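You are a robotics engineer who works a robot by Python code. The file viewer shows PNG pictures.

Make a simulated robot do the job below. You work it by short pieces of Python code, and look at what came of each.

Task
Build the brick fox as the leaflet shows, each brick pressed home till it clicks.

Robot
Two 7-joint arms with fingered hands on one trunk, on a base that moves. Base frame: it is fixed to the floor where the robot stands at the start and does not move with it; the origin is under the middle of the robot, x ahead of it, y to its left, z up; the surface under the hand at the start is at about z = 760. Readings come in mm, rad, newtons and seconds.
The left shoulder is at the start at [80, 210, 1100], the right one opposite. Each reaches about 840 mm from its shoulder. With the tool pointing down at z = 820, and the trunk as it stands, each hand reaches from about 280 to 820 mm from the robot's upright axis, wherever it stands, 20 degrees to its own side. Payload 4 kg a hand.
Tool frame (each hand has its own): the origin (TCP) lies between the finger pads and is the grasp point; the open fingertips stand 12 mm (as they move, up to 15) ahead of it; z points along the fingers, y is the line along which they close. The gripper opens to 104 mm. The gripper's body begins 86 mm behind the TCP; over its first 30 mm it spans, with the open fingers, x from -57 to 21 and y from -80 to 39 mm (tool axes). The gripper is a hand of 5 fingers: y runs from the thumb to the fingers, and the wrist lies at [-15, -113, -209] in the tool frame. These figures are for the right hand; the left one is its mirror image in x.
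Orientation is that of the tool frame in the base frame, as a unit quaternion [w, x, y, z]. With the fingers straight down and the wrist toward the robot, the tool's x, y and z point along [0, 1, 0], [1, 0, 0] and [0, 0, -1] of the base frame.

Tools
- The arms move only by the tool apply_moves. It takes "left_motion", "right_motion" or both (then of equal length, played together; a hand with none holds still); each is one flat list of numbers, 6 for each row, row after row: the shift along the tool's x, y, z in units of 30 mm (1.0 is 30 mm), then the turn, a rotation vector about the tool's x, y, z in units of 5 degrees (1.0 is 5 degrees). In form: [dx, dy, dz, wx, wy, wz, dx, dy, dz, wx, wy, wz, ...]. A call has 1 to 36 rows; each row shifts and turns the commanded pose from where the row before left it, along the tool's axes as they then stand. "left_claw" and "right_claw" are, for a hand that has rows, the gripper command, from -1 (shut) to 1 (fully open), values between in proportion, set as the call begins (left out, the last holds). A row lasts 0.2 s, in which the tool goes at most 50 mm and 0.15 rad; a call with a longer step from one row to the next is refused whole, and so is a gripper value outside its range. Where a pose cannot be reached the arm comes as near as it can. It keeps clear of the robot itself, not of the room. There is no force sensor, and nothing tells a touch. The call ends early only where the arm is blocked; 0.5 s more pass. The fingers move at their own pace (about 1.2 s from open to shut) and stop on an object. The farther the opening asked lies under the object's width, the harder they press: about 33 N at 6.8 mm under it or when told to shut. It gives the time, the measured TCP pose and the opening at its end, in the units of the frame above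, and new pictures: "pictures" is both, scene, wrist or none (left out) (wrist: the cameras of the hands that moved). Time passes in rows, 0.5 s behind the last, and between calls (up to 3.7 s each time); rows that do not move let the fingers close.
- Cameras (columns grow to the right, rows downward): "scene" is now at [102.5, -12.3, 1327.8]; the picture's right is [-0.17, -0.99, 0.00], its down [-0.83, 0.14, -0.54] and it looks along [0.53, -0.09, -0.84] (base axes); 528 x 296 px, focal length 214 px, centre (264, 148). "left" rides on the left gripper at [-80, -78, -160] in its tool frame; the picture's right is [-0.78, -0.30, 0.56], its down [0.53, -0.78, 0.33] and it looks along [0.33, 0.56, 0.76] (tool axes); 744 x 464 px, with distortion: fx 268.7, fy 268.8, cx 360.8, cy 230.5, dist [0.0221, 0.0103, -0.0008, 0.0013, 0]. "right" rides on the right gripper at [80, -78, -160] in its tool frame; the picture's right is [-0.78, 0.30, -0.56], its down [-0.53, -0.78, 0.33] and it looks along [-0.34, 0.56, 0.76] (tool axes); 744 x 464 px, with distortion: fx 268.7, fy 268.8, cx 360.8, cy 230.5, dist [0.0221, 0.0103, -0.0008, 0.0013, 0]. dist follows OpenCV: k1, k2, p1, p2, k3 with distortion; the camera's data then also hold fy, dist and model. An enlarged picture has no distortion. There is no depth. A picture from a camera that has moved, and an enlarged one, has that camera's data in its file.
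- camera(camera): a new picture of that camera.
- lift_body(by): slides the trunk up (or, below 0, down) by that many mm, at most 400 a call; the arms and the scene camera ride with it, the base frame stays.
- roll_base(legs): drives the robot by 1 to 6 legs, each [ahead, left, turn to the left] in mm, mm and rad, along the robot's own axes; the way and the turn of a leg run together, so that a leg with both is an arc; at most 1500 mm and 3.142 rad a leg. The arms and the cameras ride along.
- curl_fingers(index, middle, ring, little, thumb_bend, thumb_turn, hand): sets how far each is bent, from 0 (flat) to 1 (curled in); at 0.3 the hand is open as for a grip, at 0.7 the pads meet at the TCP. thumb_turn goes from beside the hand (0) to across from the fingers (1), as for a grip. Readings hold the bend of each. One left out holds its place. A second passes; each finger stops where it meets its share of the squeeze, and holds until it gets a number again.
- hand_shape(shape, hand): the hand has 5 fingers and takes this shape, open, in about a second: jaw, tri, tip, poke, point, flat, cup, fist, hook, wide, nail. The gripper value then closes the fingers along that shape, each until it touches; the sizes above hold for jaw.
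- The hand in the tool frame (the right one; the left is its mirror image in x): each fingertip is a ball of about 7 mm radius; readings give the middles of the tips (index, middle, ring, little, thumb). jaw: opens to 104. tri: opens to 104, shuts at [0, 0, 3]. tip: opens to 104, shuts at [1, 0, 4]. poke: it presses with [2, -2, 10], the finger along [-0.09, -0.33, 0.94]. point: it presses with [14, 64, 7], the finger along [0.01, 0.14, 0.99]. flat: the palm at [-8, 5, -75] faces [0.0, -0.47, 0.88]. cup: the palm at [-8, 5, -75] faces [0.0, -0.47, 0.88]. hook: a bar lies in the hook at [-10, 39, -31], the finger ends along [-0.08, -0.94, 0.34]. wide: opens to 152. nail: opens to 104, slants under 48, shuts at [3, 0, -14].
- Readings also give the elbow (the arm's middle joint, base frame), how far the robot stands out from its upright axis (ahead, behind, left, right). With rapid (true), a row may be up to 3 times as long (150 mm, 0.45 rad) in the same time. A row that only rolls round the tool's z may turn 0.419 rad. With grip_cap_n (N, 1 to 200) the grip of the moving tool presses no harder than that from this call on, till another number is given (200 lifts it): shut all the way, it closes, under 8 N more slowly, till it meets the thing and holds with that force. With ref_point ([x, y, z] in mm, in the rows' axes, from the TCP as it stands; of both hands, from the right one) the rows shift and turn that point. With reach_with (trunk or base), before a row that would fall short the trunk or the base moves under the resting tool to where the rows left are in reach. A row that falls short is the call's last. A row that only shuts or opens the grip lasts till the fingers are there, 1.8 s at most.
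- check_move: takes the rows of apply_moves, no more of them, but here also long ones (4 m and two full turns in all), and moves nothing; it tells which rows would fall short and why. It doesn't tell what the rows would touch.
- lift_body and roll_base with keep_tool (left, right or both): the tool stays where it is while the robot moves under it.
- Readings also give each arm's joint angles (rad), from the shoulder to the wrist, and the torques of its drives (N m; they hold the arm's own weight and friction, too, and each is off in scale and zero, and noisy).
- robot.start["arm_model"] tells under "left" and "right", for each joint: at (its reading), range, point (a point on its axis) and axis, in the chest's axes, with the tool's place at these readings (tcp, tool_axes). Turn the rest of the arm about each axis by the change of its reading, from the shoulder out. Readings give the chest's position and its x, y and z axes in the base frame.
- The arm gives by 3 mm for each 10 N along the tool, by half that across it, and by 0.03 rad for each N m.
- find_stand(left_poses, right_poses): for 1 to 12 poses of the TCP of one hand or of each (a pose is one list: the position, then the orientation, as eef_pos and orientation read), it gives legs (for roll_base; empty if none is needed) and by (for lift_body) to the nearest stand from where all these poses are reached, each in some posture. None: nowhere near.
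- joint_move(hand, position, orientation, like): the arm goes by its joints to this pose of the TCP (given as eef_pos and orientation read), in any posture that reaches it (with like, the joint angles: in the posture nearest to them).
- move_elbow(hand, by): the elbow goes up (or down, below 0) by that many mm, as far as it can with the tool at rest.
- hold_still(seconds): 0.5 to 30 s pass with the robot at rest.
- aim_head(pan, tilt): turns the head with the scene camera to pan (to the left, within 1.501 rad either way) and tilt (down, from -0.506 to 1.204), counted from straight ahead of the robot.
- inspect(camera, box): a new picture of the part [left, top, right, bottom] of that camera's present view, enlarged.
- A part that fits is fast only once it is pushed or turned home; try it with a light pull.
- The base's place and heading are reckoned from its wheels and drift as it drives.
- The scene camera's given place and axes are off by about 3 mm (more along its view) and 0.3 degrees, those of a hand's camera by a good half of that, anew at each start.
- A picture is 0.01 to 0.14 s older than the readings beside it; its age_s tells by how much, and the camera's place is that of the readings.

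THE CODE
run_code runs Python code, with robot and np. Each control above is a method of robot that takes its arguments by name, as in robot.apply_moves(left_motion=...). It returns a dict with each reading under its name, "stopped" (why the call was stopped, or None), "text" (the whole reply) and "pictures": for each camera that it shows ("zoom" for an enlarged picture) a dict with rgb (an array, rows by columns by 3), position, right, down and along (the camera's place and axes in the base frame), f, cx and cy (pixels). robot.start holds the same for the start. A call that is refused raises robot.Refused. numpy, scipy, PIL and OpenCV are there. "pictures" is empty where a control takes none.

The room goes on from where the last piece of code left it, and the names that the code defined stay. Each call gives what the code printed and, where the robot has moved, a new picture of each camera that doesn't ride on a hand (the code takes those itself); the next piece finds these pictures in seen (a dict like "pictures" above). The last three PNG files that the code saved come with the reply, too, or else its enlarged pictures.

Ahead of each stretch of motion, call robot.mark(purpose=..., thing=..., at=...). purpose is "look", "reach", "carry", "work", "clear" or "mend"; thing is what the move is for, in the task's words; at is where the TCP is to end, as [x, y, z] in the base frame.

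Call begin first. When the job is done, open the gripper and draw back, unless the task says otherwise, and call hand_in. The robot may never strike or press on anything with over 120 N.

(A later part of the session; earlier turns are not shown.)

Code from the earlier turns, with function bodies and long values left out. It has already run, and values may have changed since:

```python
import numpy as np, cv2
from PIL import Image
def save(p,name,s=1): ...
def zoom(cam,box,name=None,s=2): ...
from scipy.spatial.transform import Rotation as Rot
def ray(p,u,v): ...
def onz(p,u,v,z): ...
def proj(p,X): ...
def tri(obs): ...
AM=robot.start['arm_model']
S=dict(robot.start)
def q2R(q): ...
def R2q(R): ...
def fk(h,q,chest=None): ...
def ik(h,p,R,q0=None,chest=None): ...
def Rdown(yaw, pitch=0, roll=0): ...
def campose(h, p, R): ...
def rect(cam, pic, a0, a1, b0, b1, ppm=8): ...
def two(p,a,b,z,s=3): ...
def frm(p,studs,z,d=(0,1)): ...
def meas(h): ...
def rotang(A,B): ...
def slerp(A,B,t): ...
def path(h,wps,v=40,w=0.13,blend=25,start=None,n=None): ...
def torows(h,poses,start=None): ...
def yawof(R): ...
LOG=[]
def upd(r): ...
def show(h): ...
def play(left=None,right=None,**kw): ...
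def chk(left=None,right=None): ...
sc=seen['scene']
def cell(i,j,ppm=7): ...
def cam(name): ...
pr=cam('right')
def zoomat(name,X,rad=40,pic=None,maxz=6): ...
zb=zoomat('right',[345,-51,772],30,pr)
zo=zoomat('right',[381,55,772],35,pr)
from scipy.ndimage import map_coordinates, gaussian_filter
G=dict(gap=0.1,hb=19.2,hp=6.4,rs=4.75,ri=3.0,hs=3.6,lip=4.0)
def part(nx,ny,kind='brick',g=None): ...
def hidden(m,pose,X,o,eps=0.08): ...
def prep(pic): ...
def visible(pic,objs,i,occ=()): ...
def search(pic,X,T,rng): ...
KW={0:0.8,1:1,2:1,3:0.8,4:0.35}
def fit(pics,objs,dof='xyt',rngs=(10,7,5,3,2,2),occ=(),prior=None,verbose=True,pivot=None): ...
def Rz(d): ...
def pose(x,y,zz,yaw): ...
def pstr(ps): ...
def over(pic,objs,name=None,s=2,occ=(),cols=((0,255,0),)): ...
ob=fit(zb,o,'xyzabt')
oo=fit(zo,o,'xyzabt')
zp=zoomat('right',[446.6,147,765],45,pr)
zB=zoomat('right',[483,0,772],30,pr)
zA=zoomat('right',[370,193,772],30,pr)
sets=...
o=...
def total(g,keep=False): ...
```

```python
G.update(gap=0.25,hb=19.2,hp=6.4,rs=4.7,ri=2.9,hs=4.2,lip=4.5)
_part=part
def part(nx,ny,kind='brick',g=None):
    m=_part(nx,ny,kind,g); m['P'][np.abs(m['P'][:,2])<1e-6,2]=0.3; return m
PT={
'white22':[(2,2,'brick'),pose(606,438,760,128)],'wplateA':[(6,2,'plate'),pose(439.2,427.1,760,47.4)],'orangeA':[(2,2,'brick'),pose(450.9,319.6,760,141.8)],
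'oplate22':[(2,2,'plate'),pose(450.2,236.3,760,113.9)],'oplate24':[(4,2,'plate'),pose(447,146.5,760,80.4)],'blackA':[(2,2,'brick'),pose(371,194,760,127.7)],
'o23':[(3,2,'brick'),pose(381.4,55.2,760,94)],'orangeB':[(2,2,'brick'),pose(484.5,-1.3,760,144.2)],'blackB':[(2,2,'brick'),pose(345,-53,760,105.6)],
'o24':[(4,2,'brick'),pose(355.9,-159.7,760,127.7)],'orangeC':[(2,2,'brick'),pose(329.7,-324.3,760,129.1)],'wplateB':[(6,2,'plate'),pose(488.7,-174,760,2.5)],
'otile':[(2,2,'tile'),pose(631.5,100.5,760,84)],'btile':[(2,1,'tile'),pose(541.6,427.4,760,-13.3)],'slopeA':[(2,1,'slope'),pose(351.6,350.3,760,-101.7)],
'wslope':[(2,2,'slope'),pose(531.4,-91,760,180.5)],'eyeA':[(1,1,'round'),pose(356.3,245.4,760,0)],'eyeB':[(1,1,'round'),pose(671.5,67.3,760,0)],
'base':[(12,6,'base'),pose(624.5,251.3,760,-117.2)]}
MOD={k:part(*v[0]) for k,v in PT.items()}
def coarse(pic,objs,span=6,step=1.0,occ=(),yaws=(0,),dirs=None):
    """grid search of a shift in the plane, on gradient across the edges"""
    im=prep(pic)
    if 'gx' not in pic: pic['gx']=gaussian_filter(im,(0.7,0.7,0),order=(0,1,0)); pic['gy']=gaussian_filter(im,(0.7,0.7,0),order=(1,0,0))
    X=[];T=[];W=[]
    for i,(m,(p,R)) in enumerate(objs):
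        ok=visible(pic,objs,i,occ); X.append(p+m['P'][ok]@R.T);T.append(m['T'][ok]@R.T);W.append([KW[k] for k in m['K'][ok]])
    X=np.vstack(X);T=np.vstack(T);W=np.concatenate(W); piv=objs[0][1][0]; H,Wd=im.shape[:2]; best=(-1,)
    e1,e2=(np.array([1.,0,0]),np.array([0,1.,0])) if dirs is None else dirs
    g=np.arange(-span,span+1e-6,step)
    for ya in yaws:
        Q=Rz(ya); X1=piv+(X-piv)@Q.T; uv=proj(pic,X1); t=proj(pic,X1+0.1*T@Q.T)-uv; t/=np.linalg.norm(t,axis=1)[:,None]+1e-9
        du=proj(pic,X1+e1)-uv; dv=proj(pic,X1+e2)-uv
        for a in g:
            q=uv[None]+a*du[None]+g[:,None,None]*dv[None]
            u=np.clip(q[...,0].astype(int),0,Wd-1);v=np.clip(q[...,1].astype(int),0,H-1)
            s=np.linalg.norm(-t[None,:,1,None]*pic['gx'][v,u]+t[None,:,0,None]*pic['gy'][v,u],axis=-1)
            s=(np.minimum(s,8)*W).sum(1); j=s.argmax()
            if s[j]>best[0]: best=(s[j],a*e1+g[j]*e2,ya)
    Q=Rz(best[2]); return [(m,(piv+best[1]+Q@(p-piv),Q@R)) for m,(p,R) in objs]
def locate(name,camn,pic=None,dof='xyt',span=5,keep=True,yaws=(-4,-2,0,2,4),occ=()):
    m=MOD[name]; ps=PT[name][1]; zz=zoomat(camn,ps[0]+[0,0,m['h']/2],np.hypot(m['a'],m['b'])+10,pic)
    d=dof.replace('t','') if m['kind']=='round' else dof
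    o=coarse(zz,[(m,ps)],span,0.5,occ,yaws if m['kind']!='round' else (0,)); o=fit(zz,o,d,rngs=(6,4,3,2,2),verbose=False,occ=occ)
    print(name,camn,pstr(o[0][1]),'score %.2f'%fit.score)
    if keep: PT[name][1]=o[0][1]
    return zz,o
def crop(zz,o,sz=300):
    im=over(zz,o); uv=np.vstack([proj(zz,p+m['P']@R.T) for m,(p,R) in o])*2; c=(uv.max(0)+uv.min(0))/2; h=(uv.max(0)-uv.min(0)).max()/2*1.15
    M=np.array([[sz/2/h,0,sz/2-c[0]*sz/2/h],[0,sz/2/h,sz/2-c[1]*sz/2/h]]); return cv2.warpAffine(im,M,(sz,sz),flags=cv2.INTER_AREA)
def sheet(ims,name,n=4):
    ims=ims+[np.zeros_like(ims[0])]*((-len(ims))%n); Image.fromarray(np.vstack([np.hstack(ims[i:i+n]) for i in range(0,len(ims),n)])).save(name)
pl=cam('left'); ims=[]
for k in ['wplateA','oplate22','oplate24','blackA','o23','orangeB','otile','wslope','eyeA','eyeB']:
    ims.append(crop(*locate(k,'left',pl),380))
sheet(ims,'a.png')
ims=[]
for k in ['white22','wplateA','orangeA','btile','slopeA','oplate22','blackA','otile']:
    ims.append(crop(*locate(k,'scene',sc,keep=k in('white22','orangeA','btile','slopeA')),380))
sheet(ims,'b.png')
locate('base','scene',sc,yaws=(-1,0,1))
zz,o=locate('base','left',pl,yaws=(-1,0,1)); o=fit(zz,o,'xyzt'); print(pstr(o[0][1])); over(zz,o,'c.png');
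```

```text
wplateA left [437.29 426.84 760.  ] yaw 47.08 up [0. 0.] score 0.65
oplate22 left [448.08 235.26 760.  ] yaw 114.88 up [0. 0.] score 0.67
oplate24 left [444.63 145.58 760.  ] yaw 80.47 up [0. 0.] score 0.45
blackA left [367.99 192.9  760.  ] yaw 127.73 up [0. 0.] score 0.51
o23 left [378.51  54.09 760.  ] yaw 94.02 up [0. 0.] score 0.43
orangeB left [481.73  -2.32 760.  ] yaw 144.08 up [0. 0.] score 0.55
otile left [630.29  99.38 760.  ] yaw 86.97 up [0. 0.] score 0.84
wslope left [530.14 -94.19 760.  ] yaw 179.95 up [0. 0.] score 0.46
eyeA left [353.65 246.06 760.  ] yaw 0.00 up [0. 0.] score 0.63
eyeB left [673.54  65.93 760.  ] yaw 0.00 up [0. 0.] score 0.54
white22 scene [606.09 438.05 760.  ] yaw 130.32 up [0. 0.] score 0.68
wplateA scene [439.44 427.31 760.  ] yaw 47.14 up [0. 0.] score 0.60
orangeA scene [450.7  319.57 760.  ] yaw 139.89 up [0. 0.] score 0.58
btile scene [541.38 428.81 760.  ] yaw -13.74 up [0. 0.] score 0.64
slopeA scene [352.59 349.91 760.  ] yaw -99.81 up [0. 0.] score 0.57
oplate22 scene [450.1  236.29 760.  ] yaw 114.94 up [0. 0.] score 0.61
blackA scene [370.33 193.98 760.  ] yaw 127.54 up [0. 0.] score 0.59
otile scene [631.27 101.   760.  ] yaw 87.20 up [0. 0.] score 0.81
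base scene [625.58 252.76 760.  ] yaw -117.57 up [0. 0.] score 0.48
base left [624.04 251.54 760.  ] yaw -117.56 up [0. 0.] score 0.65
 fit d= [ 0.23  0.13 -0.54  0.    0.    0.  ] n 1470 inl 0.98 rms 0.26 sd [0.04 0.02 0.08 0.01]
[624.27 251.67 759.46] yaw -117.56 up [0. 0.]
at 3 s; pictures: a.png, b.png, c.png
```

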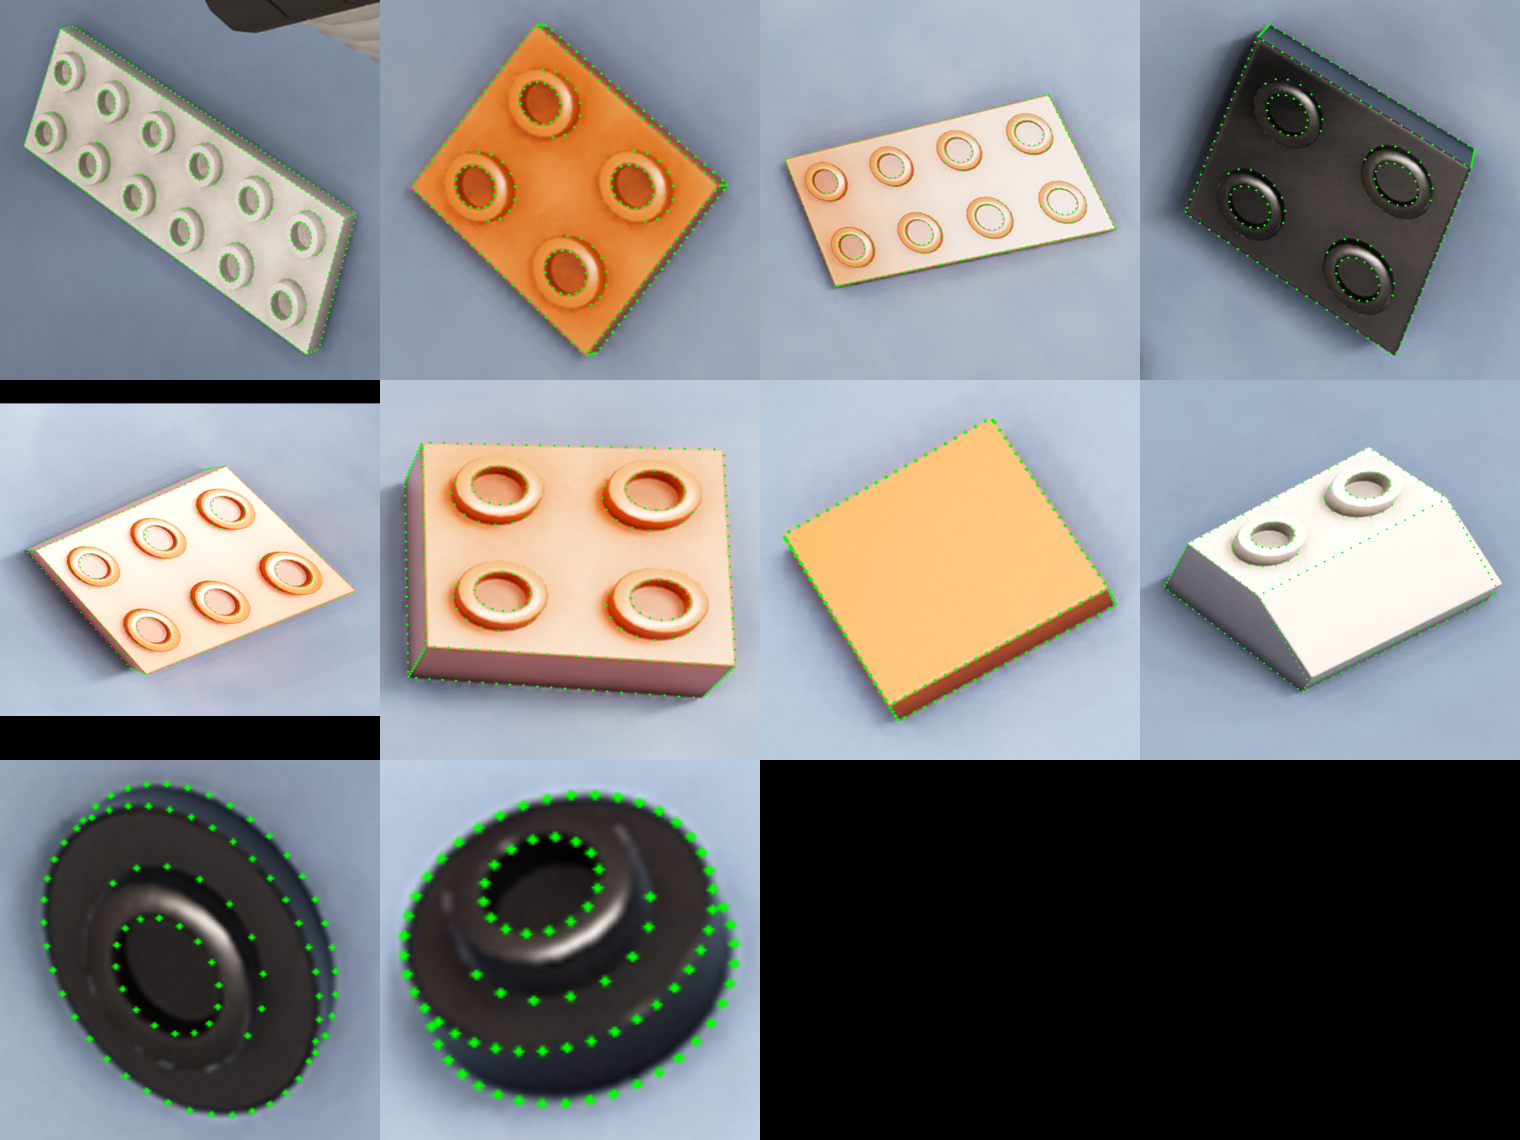

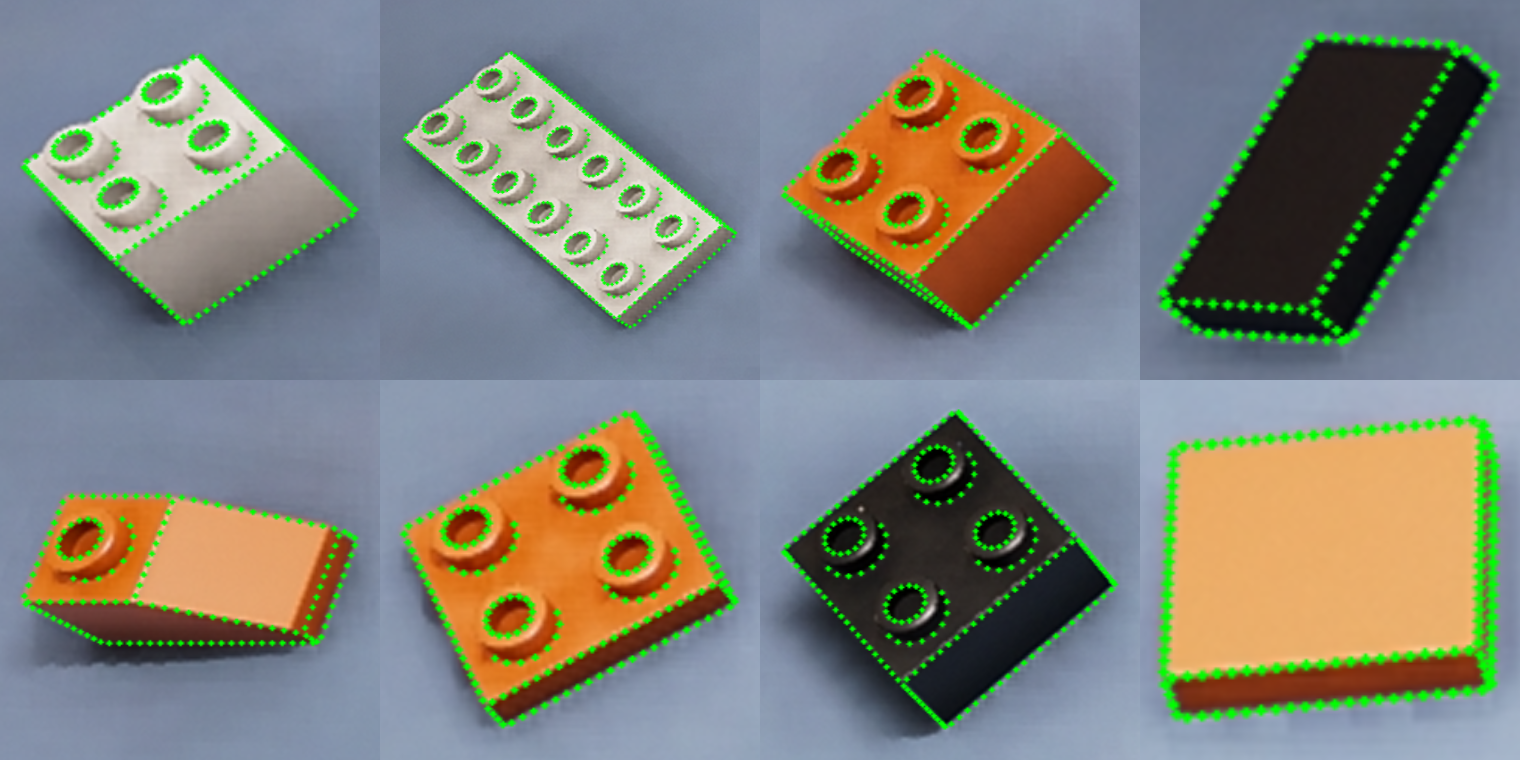

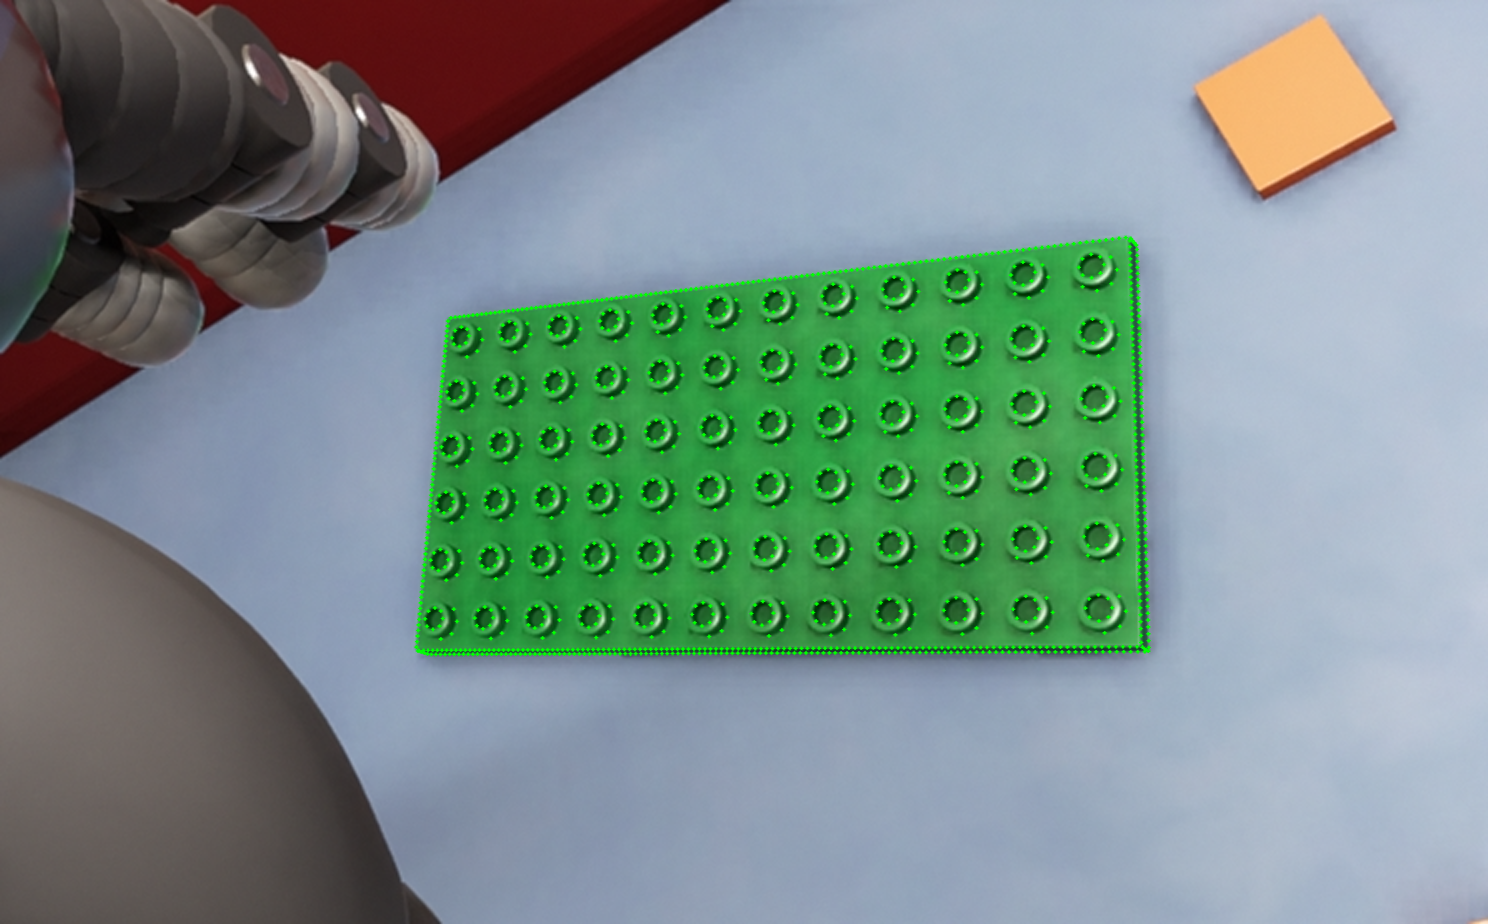

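```python
G['lip']=6.4
MOD={k:part(*v[0]) for k,v in PT.items()}
# places in the base plate's frame: x toward the head, z from the plate's underside
def slot(c,r,zz,yaw=0): return pose((c-6)*16,(r-3)*16,6.4+zz,yaw)
SL={'foot_r':slot(4,3,0),'foot_f':slot(8,3,0),'leg_r':slot(4,3,19.2),'leg_f':slot(8,3,19.2),'belly':slot(6,3,38.4),'body':slot(5,3,44.8),'chest':slot(8,3,44.8),
'rump':slot(3.5,3,64),'neck':slot(8,3,64),'head':slot(8,3,70.4),'snout':slot(10,3,70.4),'back':slot(6,3,70.4),'brow':slot(8,3,89.6,90),'nose':slot(10.5,3,76.8,90),
'eye1':slot(8.5,2.5,96),'eye2':slot(8.5,3.5,96),'ear1':slot(8,1.5,96),'ear2':slot(8,4.5,96),'tail':slot(3,3,83.2),'tip':slot(3,3,102.4,180)}
def mul(A,B): return (A[0]+A[1]@B[0],A[1]@B[1])
def inv(A): return (-A[1].T@A[0],A[1].T)
def W_(s): return mul(PT['base'][1],SL[s])
def P7(p,yaw): return [float(x) for x in list(p)+R2q(Rdown(yaw))]
rp=[P7(W_(s)[0]+[0,0,dz],-27.6) for s,dz in [('foot_f',15),('leg_f',50),('ear2',40),('tip',45),('tip',10)]]
lp=[P7(W_(s)[0]+[0,0,dz],-27.6) for s,dz in [('foot_r',15),('rump',50),('nose',10)]]+[P7([606,438,775],-50),P7([673,66,775],-27),P7([369,193,775],-52)]
print(robot.find_stand(left_poses=lp,right_poses=rp)['text'])
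print(robot.find_stand(right_poses=rp)['text'])
def sh(x,y,t,h):
    return np.r_[[x,y,1100]]+Rz(t)@np.array([79.5,210 if h=='left' else -210,0])
def wrist(h,p,yaw): return p+Rdown(yaw)@np.array([-15 if h=='right' else 15,-113,-209])
for st in [(0,0,0),(0,60,25),(30,40,25),(30,30,30),(40,50,20)]:
    print(st,'R',[round(np.linalg.norm(wrist('right',np.array(a[:3]),-27.6)-sh(*st,'right'))) for a in rp],'L',[round(np.linalg.norm(wrist('left',np.array(a[:3]),yawof(q2R(a[3:])))-sh(*st,'left'))) for a in lp])
a=np.array(AM['right']['point']); print(np.linalg.norm(a[3]-a[1]),np.linalg.norm(a[5]-a[3]),np.linalg.norm(a[6]-a[5]))
```

```text
legs: [[150.0, 225.0, 0.0]]
by: 0.0
legs: [[150.0, 225.0, 0.0]]
by: 0.0
(0, 0, 0) R [643, 636, 640, 712, 712] L [498, 491, 422, 579, 519, 272]
(0, 60, 25) R [507, 498, 503, 573, 573] L [576, 570, 517, 626, 626, 348]
(30, 40, 25) R [503, 494, 496, 569, 569] L [550, 543, 486, 608, 593, 321]
(30, 30, 30) R [491, 482, 484, 558, 558] L [570, 565, 505, 630, 609, 340]
(40, 50, 20) R [508, 499, 501, 575, 574] L [519, 513, 457, 577, 567, 293]
300.6469357901391 300.6876286114878 70.00178569150931
at 3 s; pictures: scene
```

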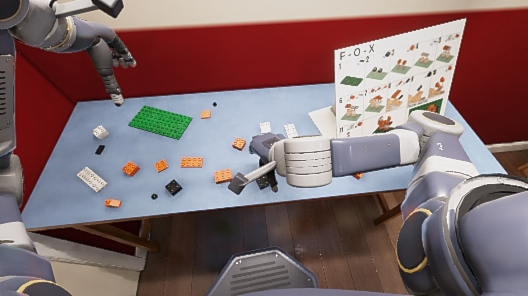

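```python
def rel(a,st):
    Q=Rz(-st[2]); return [float(x) for x in list(Q@(np.array(a[:3])-[st[0],st[1],0]))+R2q(Q@q2R(a[3:]))]
def oks(h,poses,st):
    out=[]
    for a in poses:
        t=robot.find_stand(**{h+'_poses':[rel(a,st)]}); out.append('ok' if (t.get('legs')==[] and not t.get('by')) else f"{t.get('legs')},{t.get('by')}")
    return out
for st in [(40,50,20),(40,60,25),(60,60,25),(70,70,20)]:
    print(st,'R',oks('right',rp,st)); print('   L',oks('left',lp,st))
```

```text
(40, 50, 20) R ['[[0.0, 75.0, 0.0]],0.0', '[[0.0, 75.0, 0.0]],0.0', '[[0.0, 75.0, 0.0]],0.0', '[[75.0, 75.0, 0.0]],0.0', '[[75.0, 75.0, 0.0]],0.0']
   L ['[[75.0, 0.0, 0.0]],0.0', '[[75.0, 0.0, 0.0]],0.0', 'ok', '[[150.0, 0.0, 0.0]],0.0', '[[75.0, -75.0, 0.0]],0.0', 'ok']
(40, 60, 25) R ['ok', 'ok', 'ok', '[[75.0, 0.0, 0.0]],0.0', '[[75.0, 0.0, 0.0]],0.0']
   L ['[[75.0, 0.0, 0.0]],0.0', '[[75.0, 0.0, 0.0]],0.0', 'ok', '[[150.0, 0.0, 0.0]],0.0', '[[75.0, -75.0, 0.0]],0.0', 'ok']
(60, 60, 25) R ['ok', 'ok', 'ok', '[[75.0, 0.0, 0.0]],0.0', '[[75.0, 0.0, 0.0]],0.0']
   L ['[[75.0, 0.0, 0.0]],0.0', '[[75.0, 0.0, 0.0]],0.0', 'ok', '[[150.0, 0.0, 0.0]],0.0', '[[75.0, -75.0, 0.0]],0.0', 'ok']
(70, 70, 20) R ['ok', 'ok', 'ok', '[[75.0, 0.0, 0.0]],0.0', '[[75.0, 0.0, 0.0]],0.0']
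   L ['[],-100.0', 'ok', 'ok', '[[75.0, 0.0, 0.0]],0.0', '[[75.0, -75.0, 0.0]],0.0', 'ok']
at 3 s; pictures: scene
```

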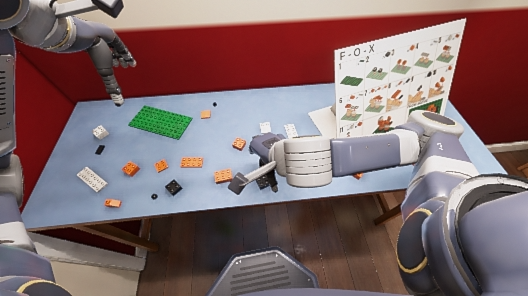

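```python
def chkpose(h,a,via=None):
    ps=([via] if via else [])+[(np.array(a[:3]),q2R(a[3:]))]
    t=robot.check_move(**{h+'_motion':torows(h,ps)})['text'].split('\n')[0]; return 'ok' if 'every row' in t else t[24:150]
for st in [(0,0,0),(40,50,20),(60,60,22)]:
    print(st)
    for a in rp: print('  R',np.array(a[:3]),chkpose('right',rel(a,st)))
    for a in lp: print('  L',np.array(a[:3]),chkpose('left',rel(a,st)))
```

```text
(0, 0, 0)
  R [609.23 223.17 781.4 ] ort: row 1 (row 1: the arm would meet the other arm; short by 102.0 mm and 0.209 rad; no clear posture reaches the last pose f
  R [609.23 223.17 835.6 ] ort: row 1 (row 1: the arm would meet the other arm; short by 113.0 mm and 0.227 rad; no clear posture reaches the last pose f
  R [630.51 212.07 902.4 ] ort: row 1 (row 1: the arm would meet the other arm; short by 116.0 mm and 0.227 rad; no clear posture reaches the last pose f
  R [646.25 294.09 913.8 ] ort: row 1 (row 1: the arm would meet the other arm; short by 190.0 mm and 0.297 rad; no clear posture reaches the last pose f
  R [646.25 294.09 878.8 ] ort: row 1 (row 1: the arm would meet the other arm; short by 189.0 mm and 0.297 rad; no clear posture reaches the last pose f
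  L [638.84 279.91 781.4 ] ok
  L [642.55 287.   880.4 ] ok
  L [590.72 187.71 853.2 ] ok
  L [606. 438. 775.] ok
  L [673.  66. 775.] ok
  L [369. 193. 775.] ok
(40, 50, 20)
  R [609.23 223.17 781.4 ] ok
  R [609.23 223.17 835.6 ] ok
  R [630.51 212.07 902.4 ] ok
  R [646.25 294.09 913.8 ] ok
  R [646.25 294.09 878.8 ] ok
  L [638.84 279.91 781.4 ] ok
  L [642.55 287.   880.4 ] ok
  L [590.72 187.71 853.2 ] ok
  L [606. 438. 775.] ok
  L [673.  66. 775.] ok
  L [369. 193. 775.] ok
(60, 60, 22)
  R [609.23 223.17 781.4 ] ok
  R [609.23 223.17 835.6 ] ok
  R [630.51 212.07 902.4 ] ok
  R [646.25 294.09 913.8 ] ok
  R [646.25 294.09 878.8 ] ok
  L [638.84 279.91 781.4 ] ok
  L [642.55 287.   880.4 ] ok
  L [590.72 187.71 853.2 ] ok
  L [606. 438. 775.] ok
  L [673.  66. 775.] ok
  L [369. 193. 775.] ok
at 3 s; pictures: scene
```

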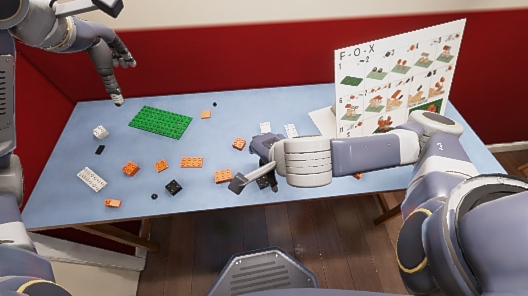

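```python
def claw(mm): return float(np.clip(2*mm/104-1,-1,1))
PT['blackB'][1]=pose(345.0,-53.0,760,105.6); PT['blackA'][1]=pose(368.5,193.2,760,127.7)
def gpose(h,ps,yaw,dz,dx=None,dy=0):
    R=Rdown(yaw); dx=(2 if h=='right' else -2) if dx is None else dx
    return (ps[0]+R@np.array([dx,dy,-dz]),R)
gr=gpose('right',PT['blackB'][1],15.6,52); gl=gpose('left',PT['blackA'][1],-52.3,52)
pl_=path('left',[gl],v=38); pr_=path('right',[gr],n=len(pl_))
r=chk(left=pl_,right=pr_)
if 'short' not in r['text']:
    robot.mark(purpose='reach',thing='two black 2x2 bricks',at=[float(x) for x in gl[0]])
    upd(robot.hand_shape(shape='tri',hand='right')); upd(robot.hand_shape(shape='tri',hand='left'))
    r=play(left=pl_,right=pr_,left_claw=claw(50),right_claw=claw(50))
    for h in('left','right'): print(S[h+'_fingertips'],S[h+'_bend'])
    pl=cam('left');pr=cam('right')
    save(zoomat('left',meas('left')[0]+[0,0,-15],60,pl),'a.png',2); save(zoomat('right',meas('right')[0]+[0,0,-15],60,pr),'b.png',2)
```

```text
every row is in reach
left fingertips at the last pose, as now bent (base frame): [[397.0, 143.0, 809.0], [411.0, 153.0, 808.0], [425.0, 162.0, 812.0], [435.0, 174.0, 831.0], [330.0, 239.0, 810.0]]
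right fingertips at the last pose, as now bent (base frame): [[399.0, -30.0, 810.0], [404.0, -46.0, 809.0], [409.0, -62.0, 813.0], [411.0, -77.0, 832.0], [288.0, -67.0, 811.0]]
left t 7.9 pos [366.7 191.2 813.4] yaw -52.0 meas-cmd [-0.22 -0.78  1.4 ] [ 0.11 -0.33  0.33] gap 49.4 elbow [74.6, 391.6, 859.8] stopped None
right t 7.9 pos [345.  -50.8 813.3] yaw 15.5 meas-cmd [0.54 0.27 1.3 ] [-0.07 -0.09 -0.07] gap 48.5 elbow [277.5, -385.6, 959.5] stopped None
[[-7.9, 32.1, 3.7], [9.3, 30.5, 3.6], [24.7, -7.1, -55.6], [36.9, -8.7, -61.7], [-0.4, -32.6, 3.6]] [0.51, 0.51, 0.95, 0.96, 0.51, 1.0]
[[7.7, 32.1, 3.9], [-8.4, 31.6, 4.0], [-25.5, -6.8, -55.1], [-37.0, -8.5, -62.3], [0.1, -32.6, 3.6]] [0.51, 0.51, 0.95, 0.96, 0.52, 1.0]
at 8 s; pictures: scene, a.png, b.png
```

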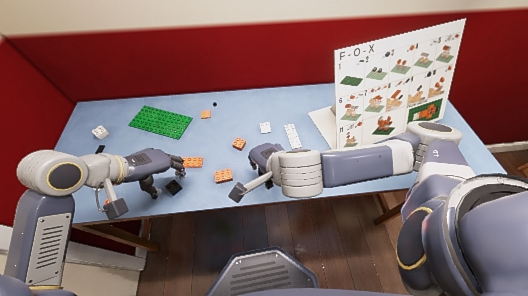

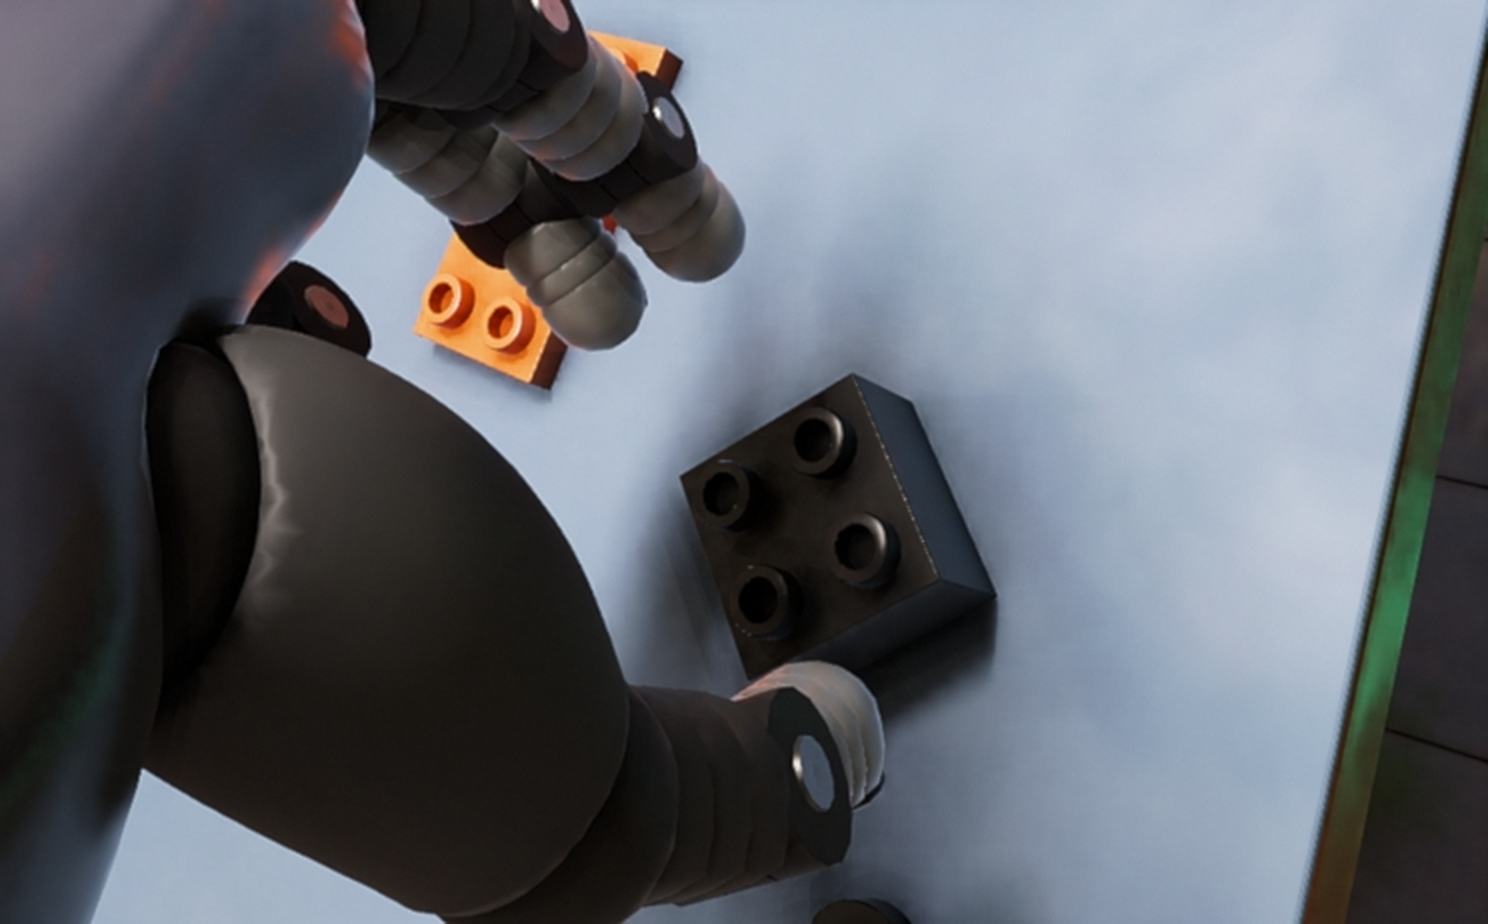

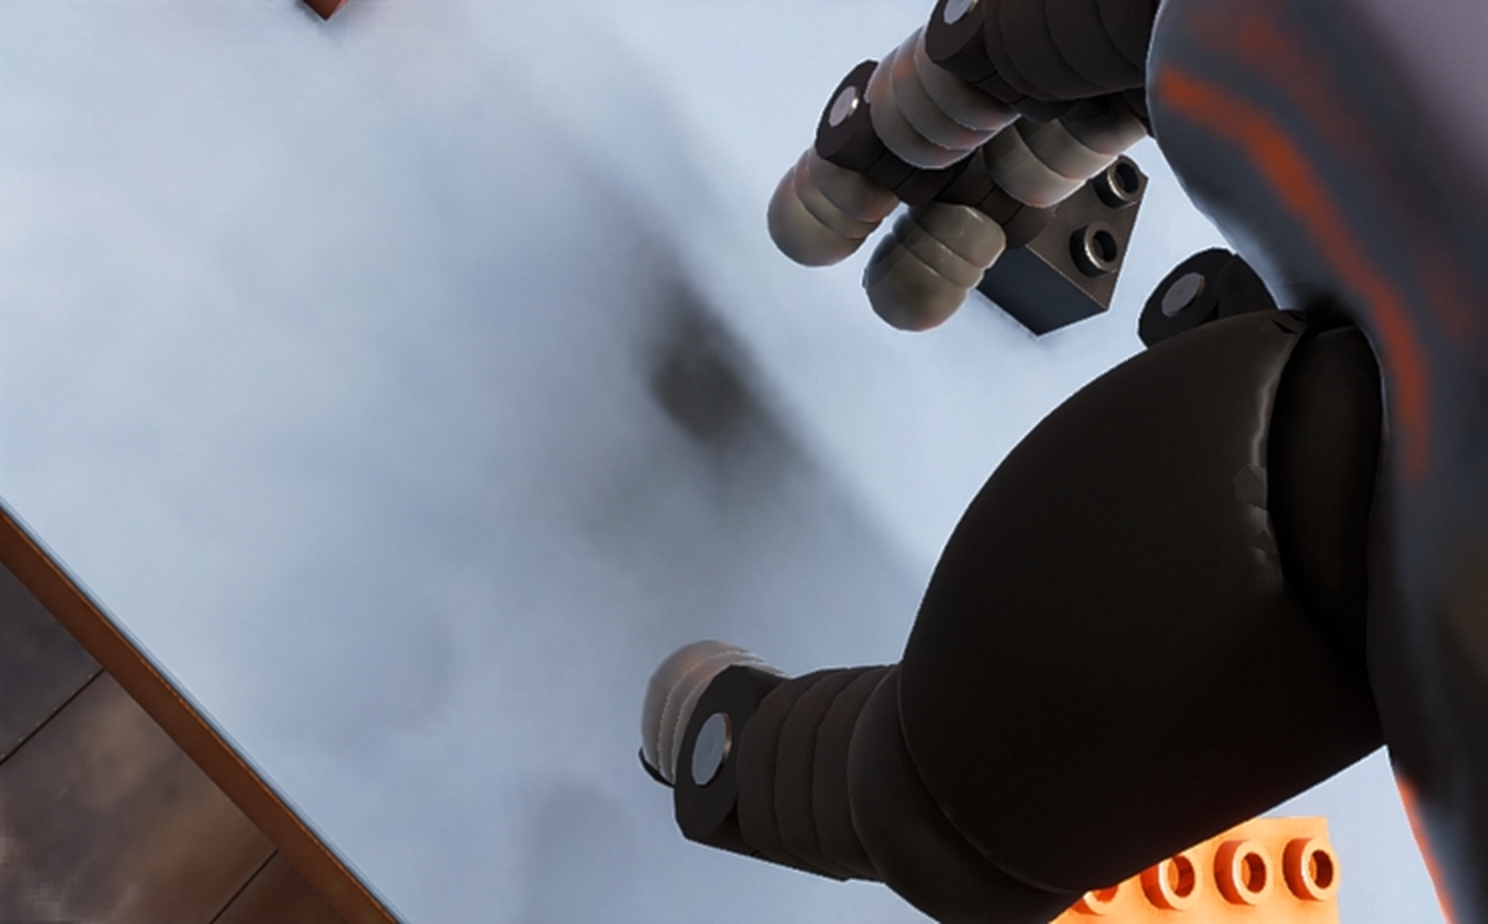

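```python
print(LOG[-1]['text']); print(LOG[-3]['text'])
save(pr,'r.png',2); sc=seen['scene']
zoom('scene',[190,100,380,210],'a.png',3)
print(onz(pr,*proj(pr,onz(zoomat('right',meas('right')[0]+[0,0,-15],60,pr),1040/2,335/2,760))[0],760))
```

```text
t: 7.9
left_eef_pos: [366.7, 191.2, 813.4]
left_orientation: [0.0, 0.946, 0.326, 0.003]
left_finger_gap: 49.4
left_shape: tri
left_bend: [0.51, 0.51, 0.95, 0.96, 0.51, 1.0]
left_fingertips: [[-7.9, 32.1, 3.7], [9.3, 30.5, 3.6], [24.7, -7.1, -55.6], [36.9, -8.7, -61.7], [-0.4, -32.6, 3.6]]
left_joint angles: [1.492, 0.649, -1.433, 2.147, 1.084, -1.527, -0.475]
left_joint torques: [-0.78, 5.35, 2.41, 3.87, 0.59, 0.78, -0.03]
left_elbow: [74.6, 391.6, 859.8]
right_eef_pos: [345.0, -50.8, 813.3]
right_orientation: [0.001, 0.605, 0.796, 0.0]
right_finger_gap: 48.5
right_shape: tri
right_bend: [0.51, 0.51, 0.95, 0.96, 0.52, 1.0]
right_fingertips: [[7.7, 32.1, 3.9], [-8.4, 31.6, 4.0], [-25.5, -6.8, -55.1], [-37.0, -8.5, -62.3], [0.1, -32.6, 3.6]]
right_joint angles: [0.654, 1.068, -1.789, 2.3, 0.417, -1.606, 1.311]
right_joint torques: [0.58, 6.79, 3.27, 3.05, -0.72, 0.17, 0.01]
right_elbow: [277.5, -385.6, 959.5]
left joints allow a turn about the tool's z of: [3.316, -2.793]
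right joints allow a turn about the tool's z of: [1.396, -4.363]
trunk travel left (down, up): [-475.0, 365.0]
robot x, y, heading: [-1.5, 0.4, 0.001]
stands out: [429.0, 270.0, 462.0, 451.0]
chest position: [3.1, -0.2, 1098.3]
chest axes: [[1.0, 0.0, -0.0017], [0.0, 1.0, -0.0003], [0.0017, 0.0003, 1.0]]
head pan, tilt: [-0.173, 0.995]
t: 4.0
left_eef_pos: [492.1, 203.4, 1041.8]
left_orientation: [-0.001, 0.707, 0.707, -0.001]
left_finger_gap: 103.6
left_shape: jaw
left_bend: [0.3, 0.3, 0.3, 0.3, 0.3, 0.97]
left_fingertips: [[-5.8, 57.9, 3.2], [10.6, 59.4, 3.8], [27.4, 59.0, -0.2], [42.3, 56.5, -18.9], [-0.1, -59.5, 2.5]]
left_joint angles: [0.654, 1.36, -0.716, 1.834, 0.929, -2.016, 0.675]
left_joint torques: [-0.53, 12.1, 3.11, 0.7, -0.33, 0.82, 0.03]
left_elbow: [300.4, 396.5, 1022.7]
right_eef_pos: [345.0, -53.5, 850.7]
right_orientation: [0.002, 0.602, 0.799, 0.001]
right_finger_gap: 102.0
right_shape: tri
right_bend: [0.31, 0.3, 0.92, 0.92, 0.3, 0.97]
right_fingertips: [[7.8, 58.3, 2.7], [-8.4, 59.2, 4.7], [-25.2, -7.8, -49.9], [-35.9, -10.5, -56.0], [-0.3, -58.9, 3.0]]
right_joint angles: [0.609, 1.134, -1.611, 2.347, 0.576, -1.7, 1.285]
right_joint torques: [0.47, 8.1, 3.48, 2.01, -0.69, 0.19, 0.04]
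right_elbow: [289.7, -384.0, 971.1]
trunk travel left (down, up): [-475.0, 365.0]
robot x, y, heading: [-1.5, 0.4, 0.001]
stands out: [568.0, 270.0, 474.0, 450.0]
chest position: [2.5, -0.4, 1098.3]
chest axes: [[1.0, 0.0, -0.0025], [0.0, 1.0, -0.0003], [0.0025, 0.0003, 1.0]]
head pan, tilt: [-0.173, 0.995]
[429.68 -95.63 760.  ]
at 8 s; pictures: r.png, a.png
```

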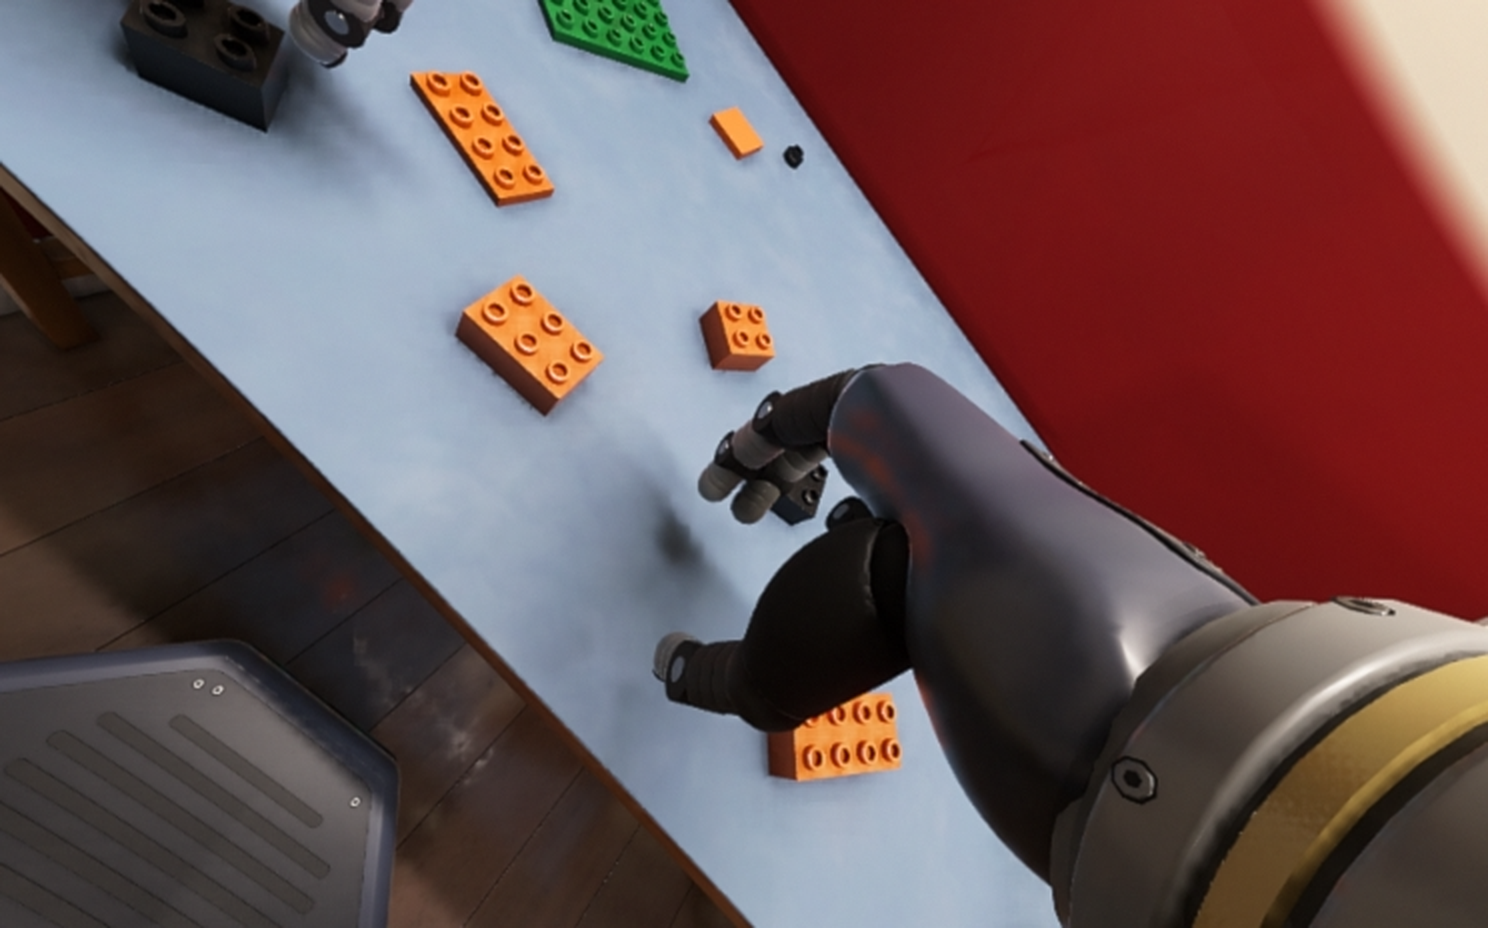

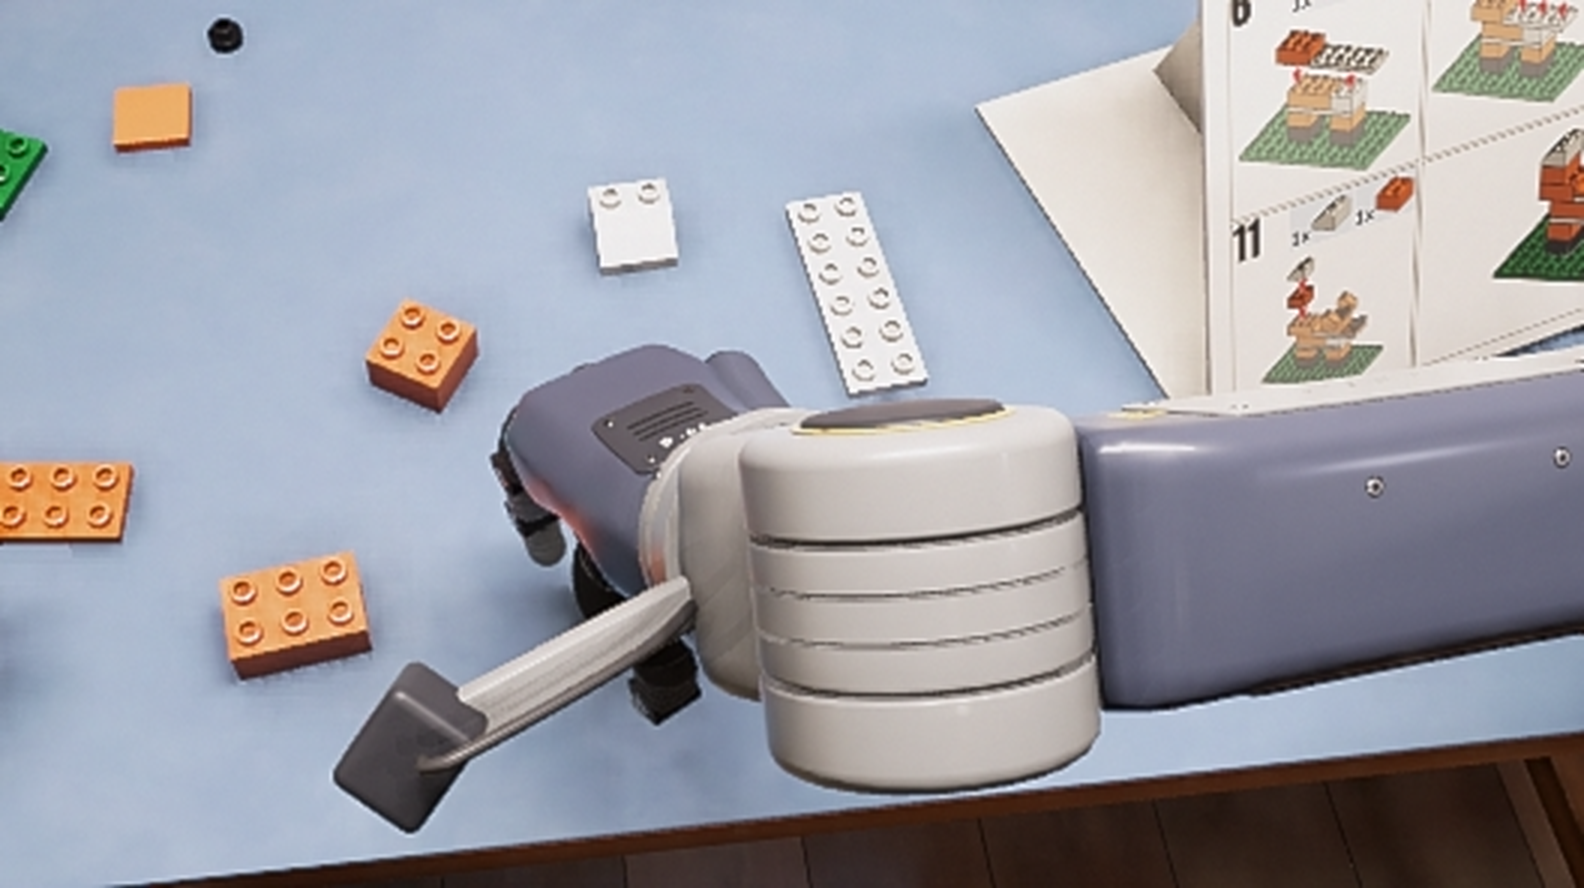

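```python
zz=zoomat('right',[445,-85,772],25,pr)
best=[]
for ya in range(0,90,5):
    c=np.array([429.7,-95.6,760])
    for k in range(4):
        Q=Rz(ya+90*k); ctr=c+Q@[15.75,15.75,0]
        if (ctr-c)@[0.9,0.4,0]<8: continue
        o=fit(zz,[(MOD['blackB'],(ctr,Q))],'xyt',rngs=(8,5,3,2),verbose=False); best.append((fit.score,o))
best.sort(key=lambda a:-a[0]); o=best[0][1]; print([round(b[0],2) for b in best[:6]],pstr(o[0][1])); over(zz,o,'a.png'); PT['blackB'][1]=o[0][1]
zz,o=locate('blackA','left',pl); o2=fit(zz,o,'xyzabt'); print(pstr(o2[0][1])); over(zz,o,'b.png')
for h,pp in[('right',pr),('left',pl)]:
    p,R=meas(h); print(R.T@(pp['position']-p),1000*R.T@pp['along'],1000*R.T@pp['right'])
```

```text
[np.float64(0.3), np.float64(0.3), np.float64(0.18), np.float64(0.16), np.float64(0.16), np.float64(0.14)] [441.08 -76.7  760.  ] yaw 11.62 up [0. 0.]
blackA left [367.96 196.15 760.  ] yaw 127.80 up [0. 0.] score 0.45
 fit d= [-0.44  0.03  0.7  -0.2   0.11 -0.11] n 261 inl 0.75 rms 0.40 sd [0.06 0.02 0.1  0.07 0.07 0.05]
[367.52 196.18 760.7 ] yaw 127.69 up [0.11 0.2 ]
[  80.91  -77.52 -159.92] [-335.54  556.69  760.01] [-775.27  295.13 -558.41]
[ -80.4   -79.15 -160.51] [332.61 555.28 762.28] [-775.77 -298.5   555.93]
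at 8 s; pictures: a.png, b.png
```

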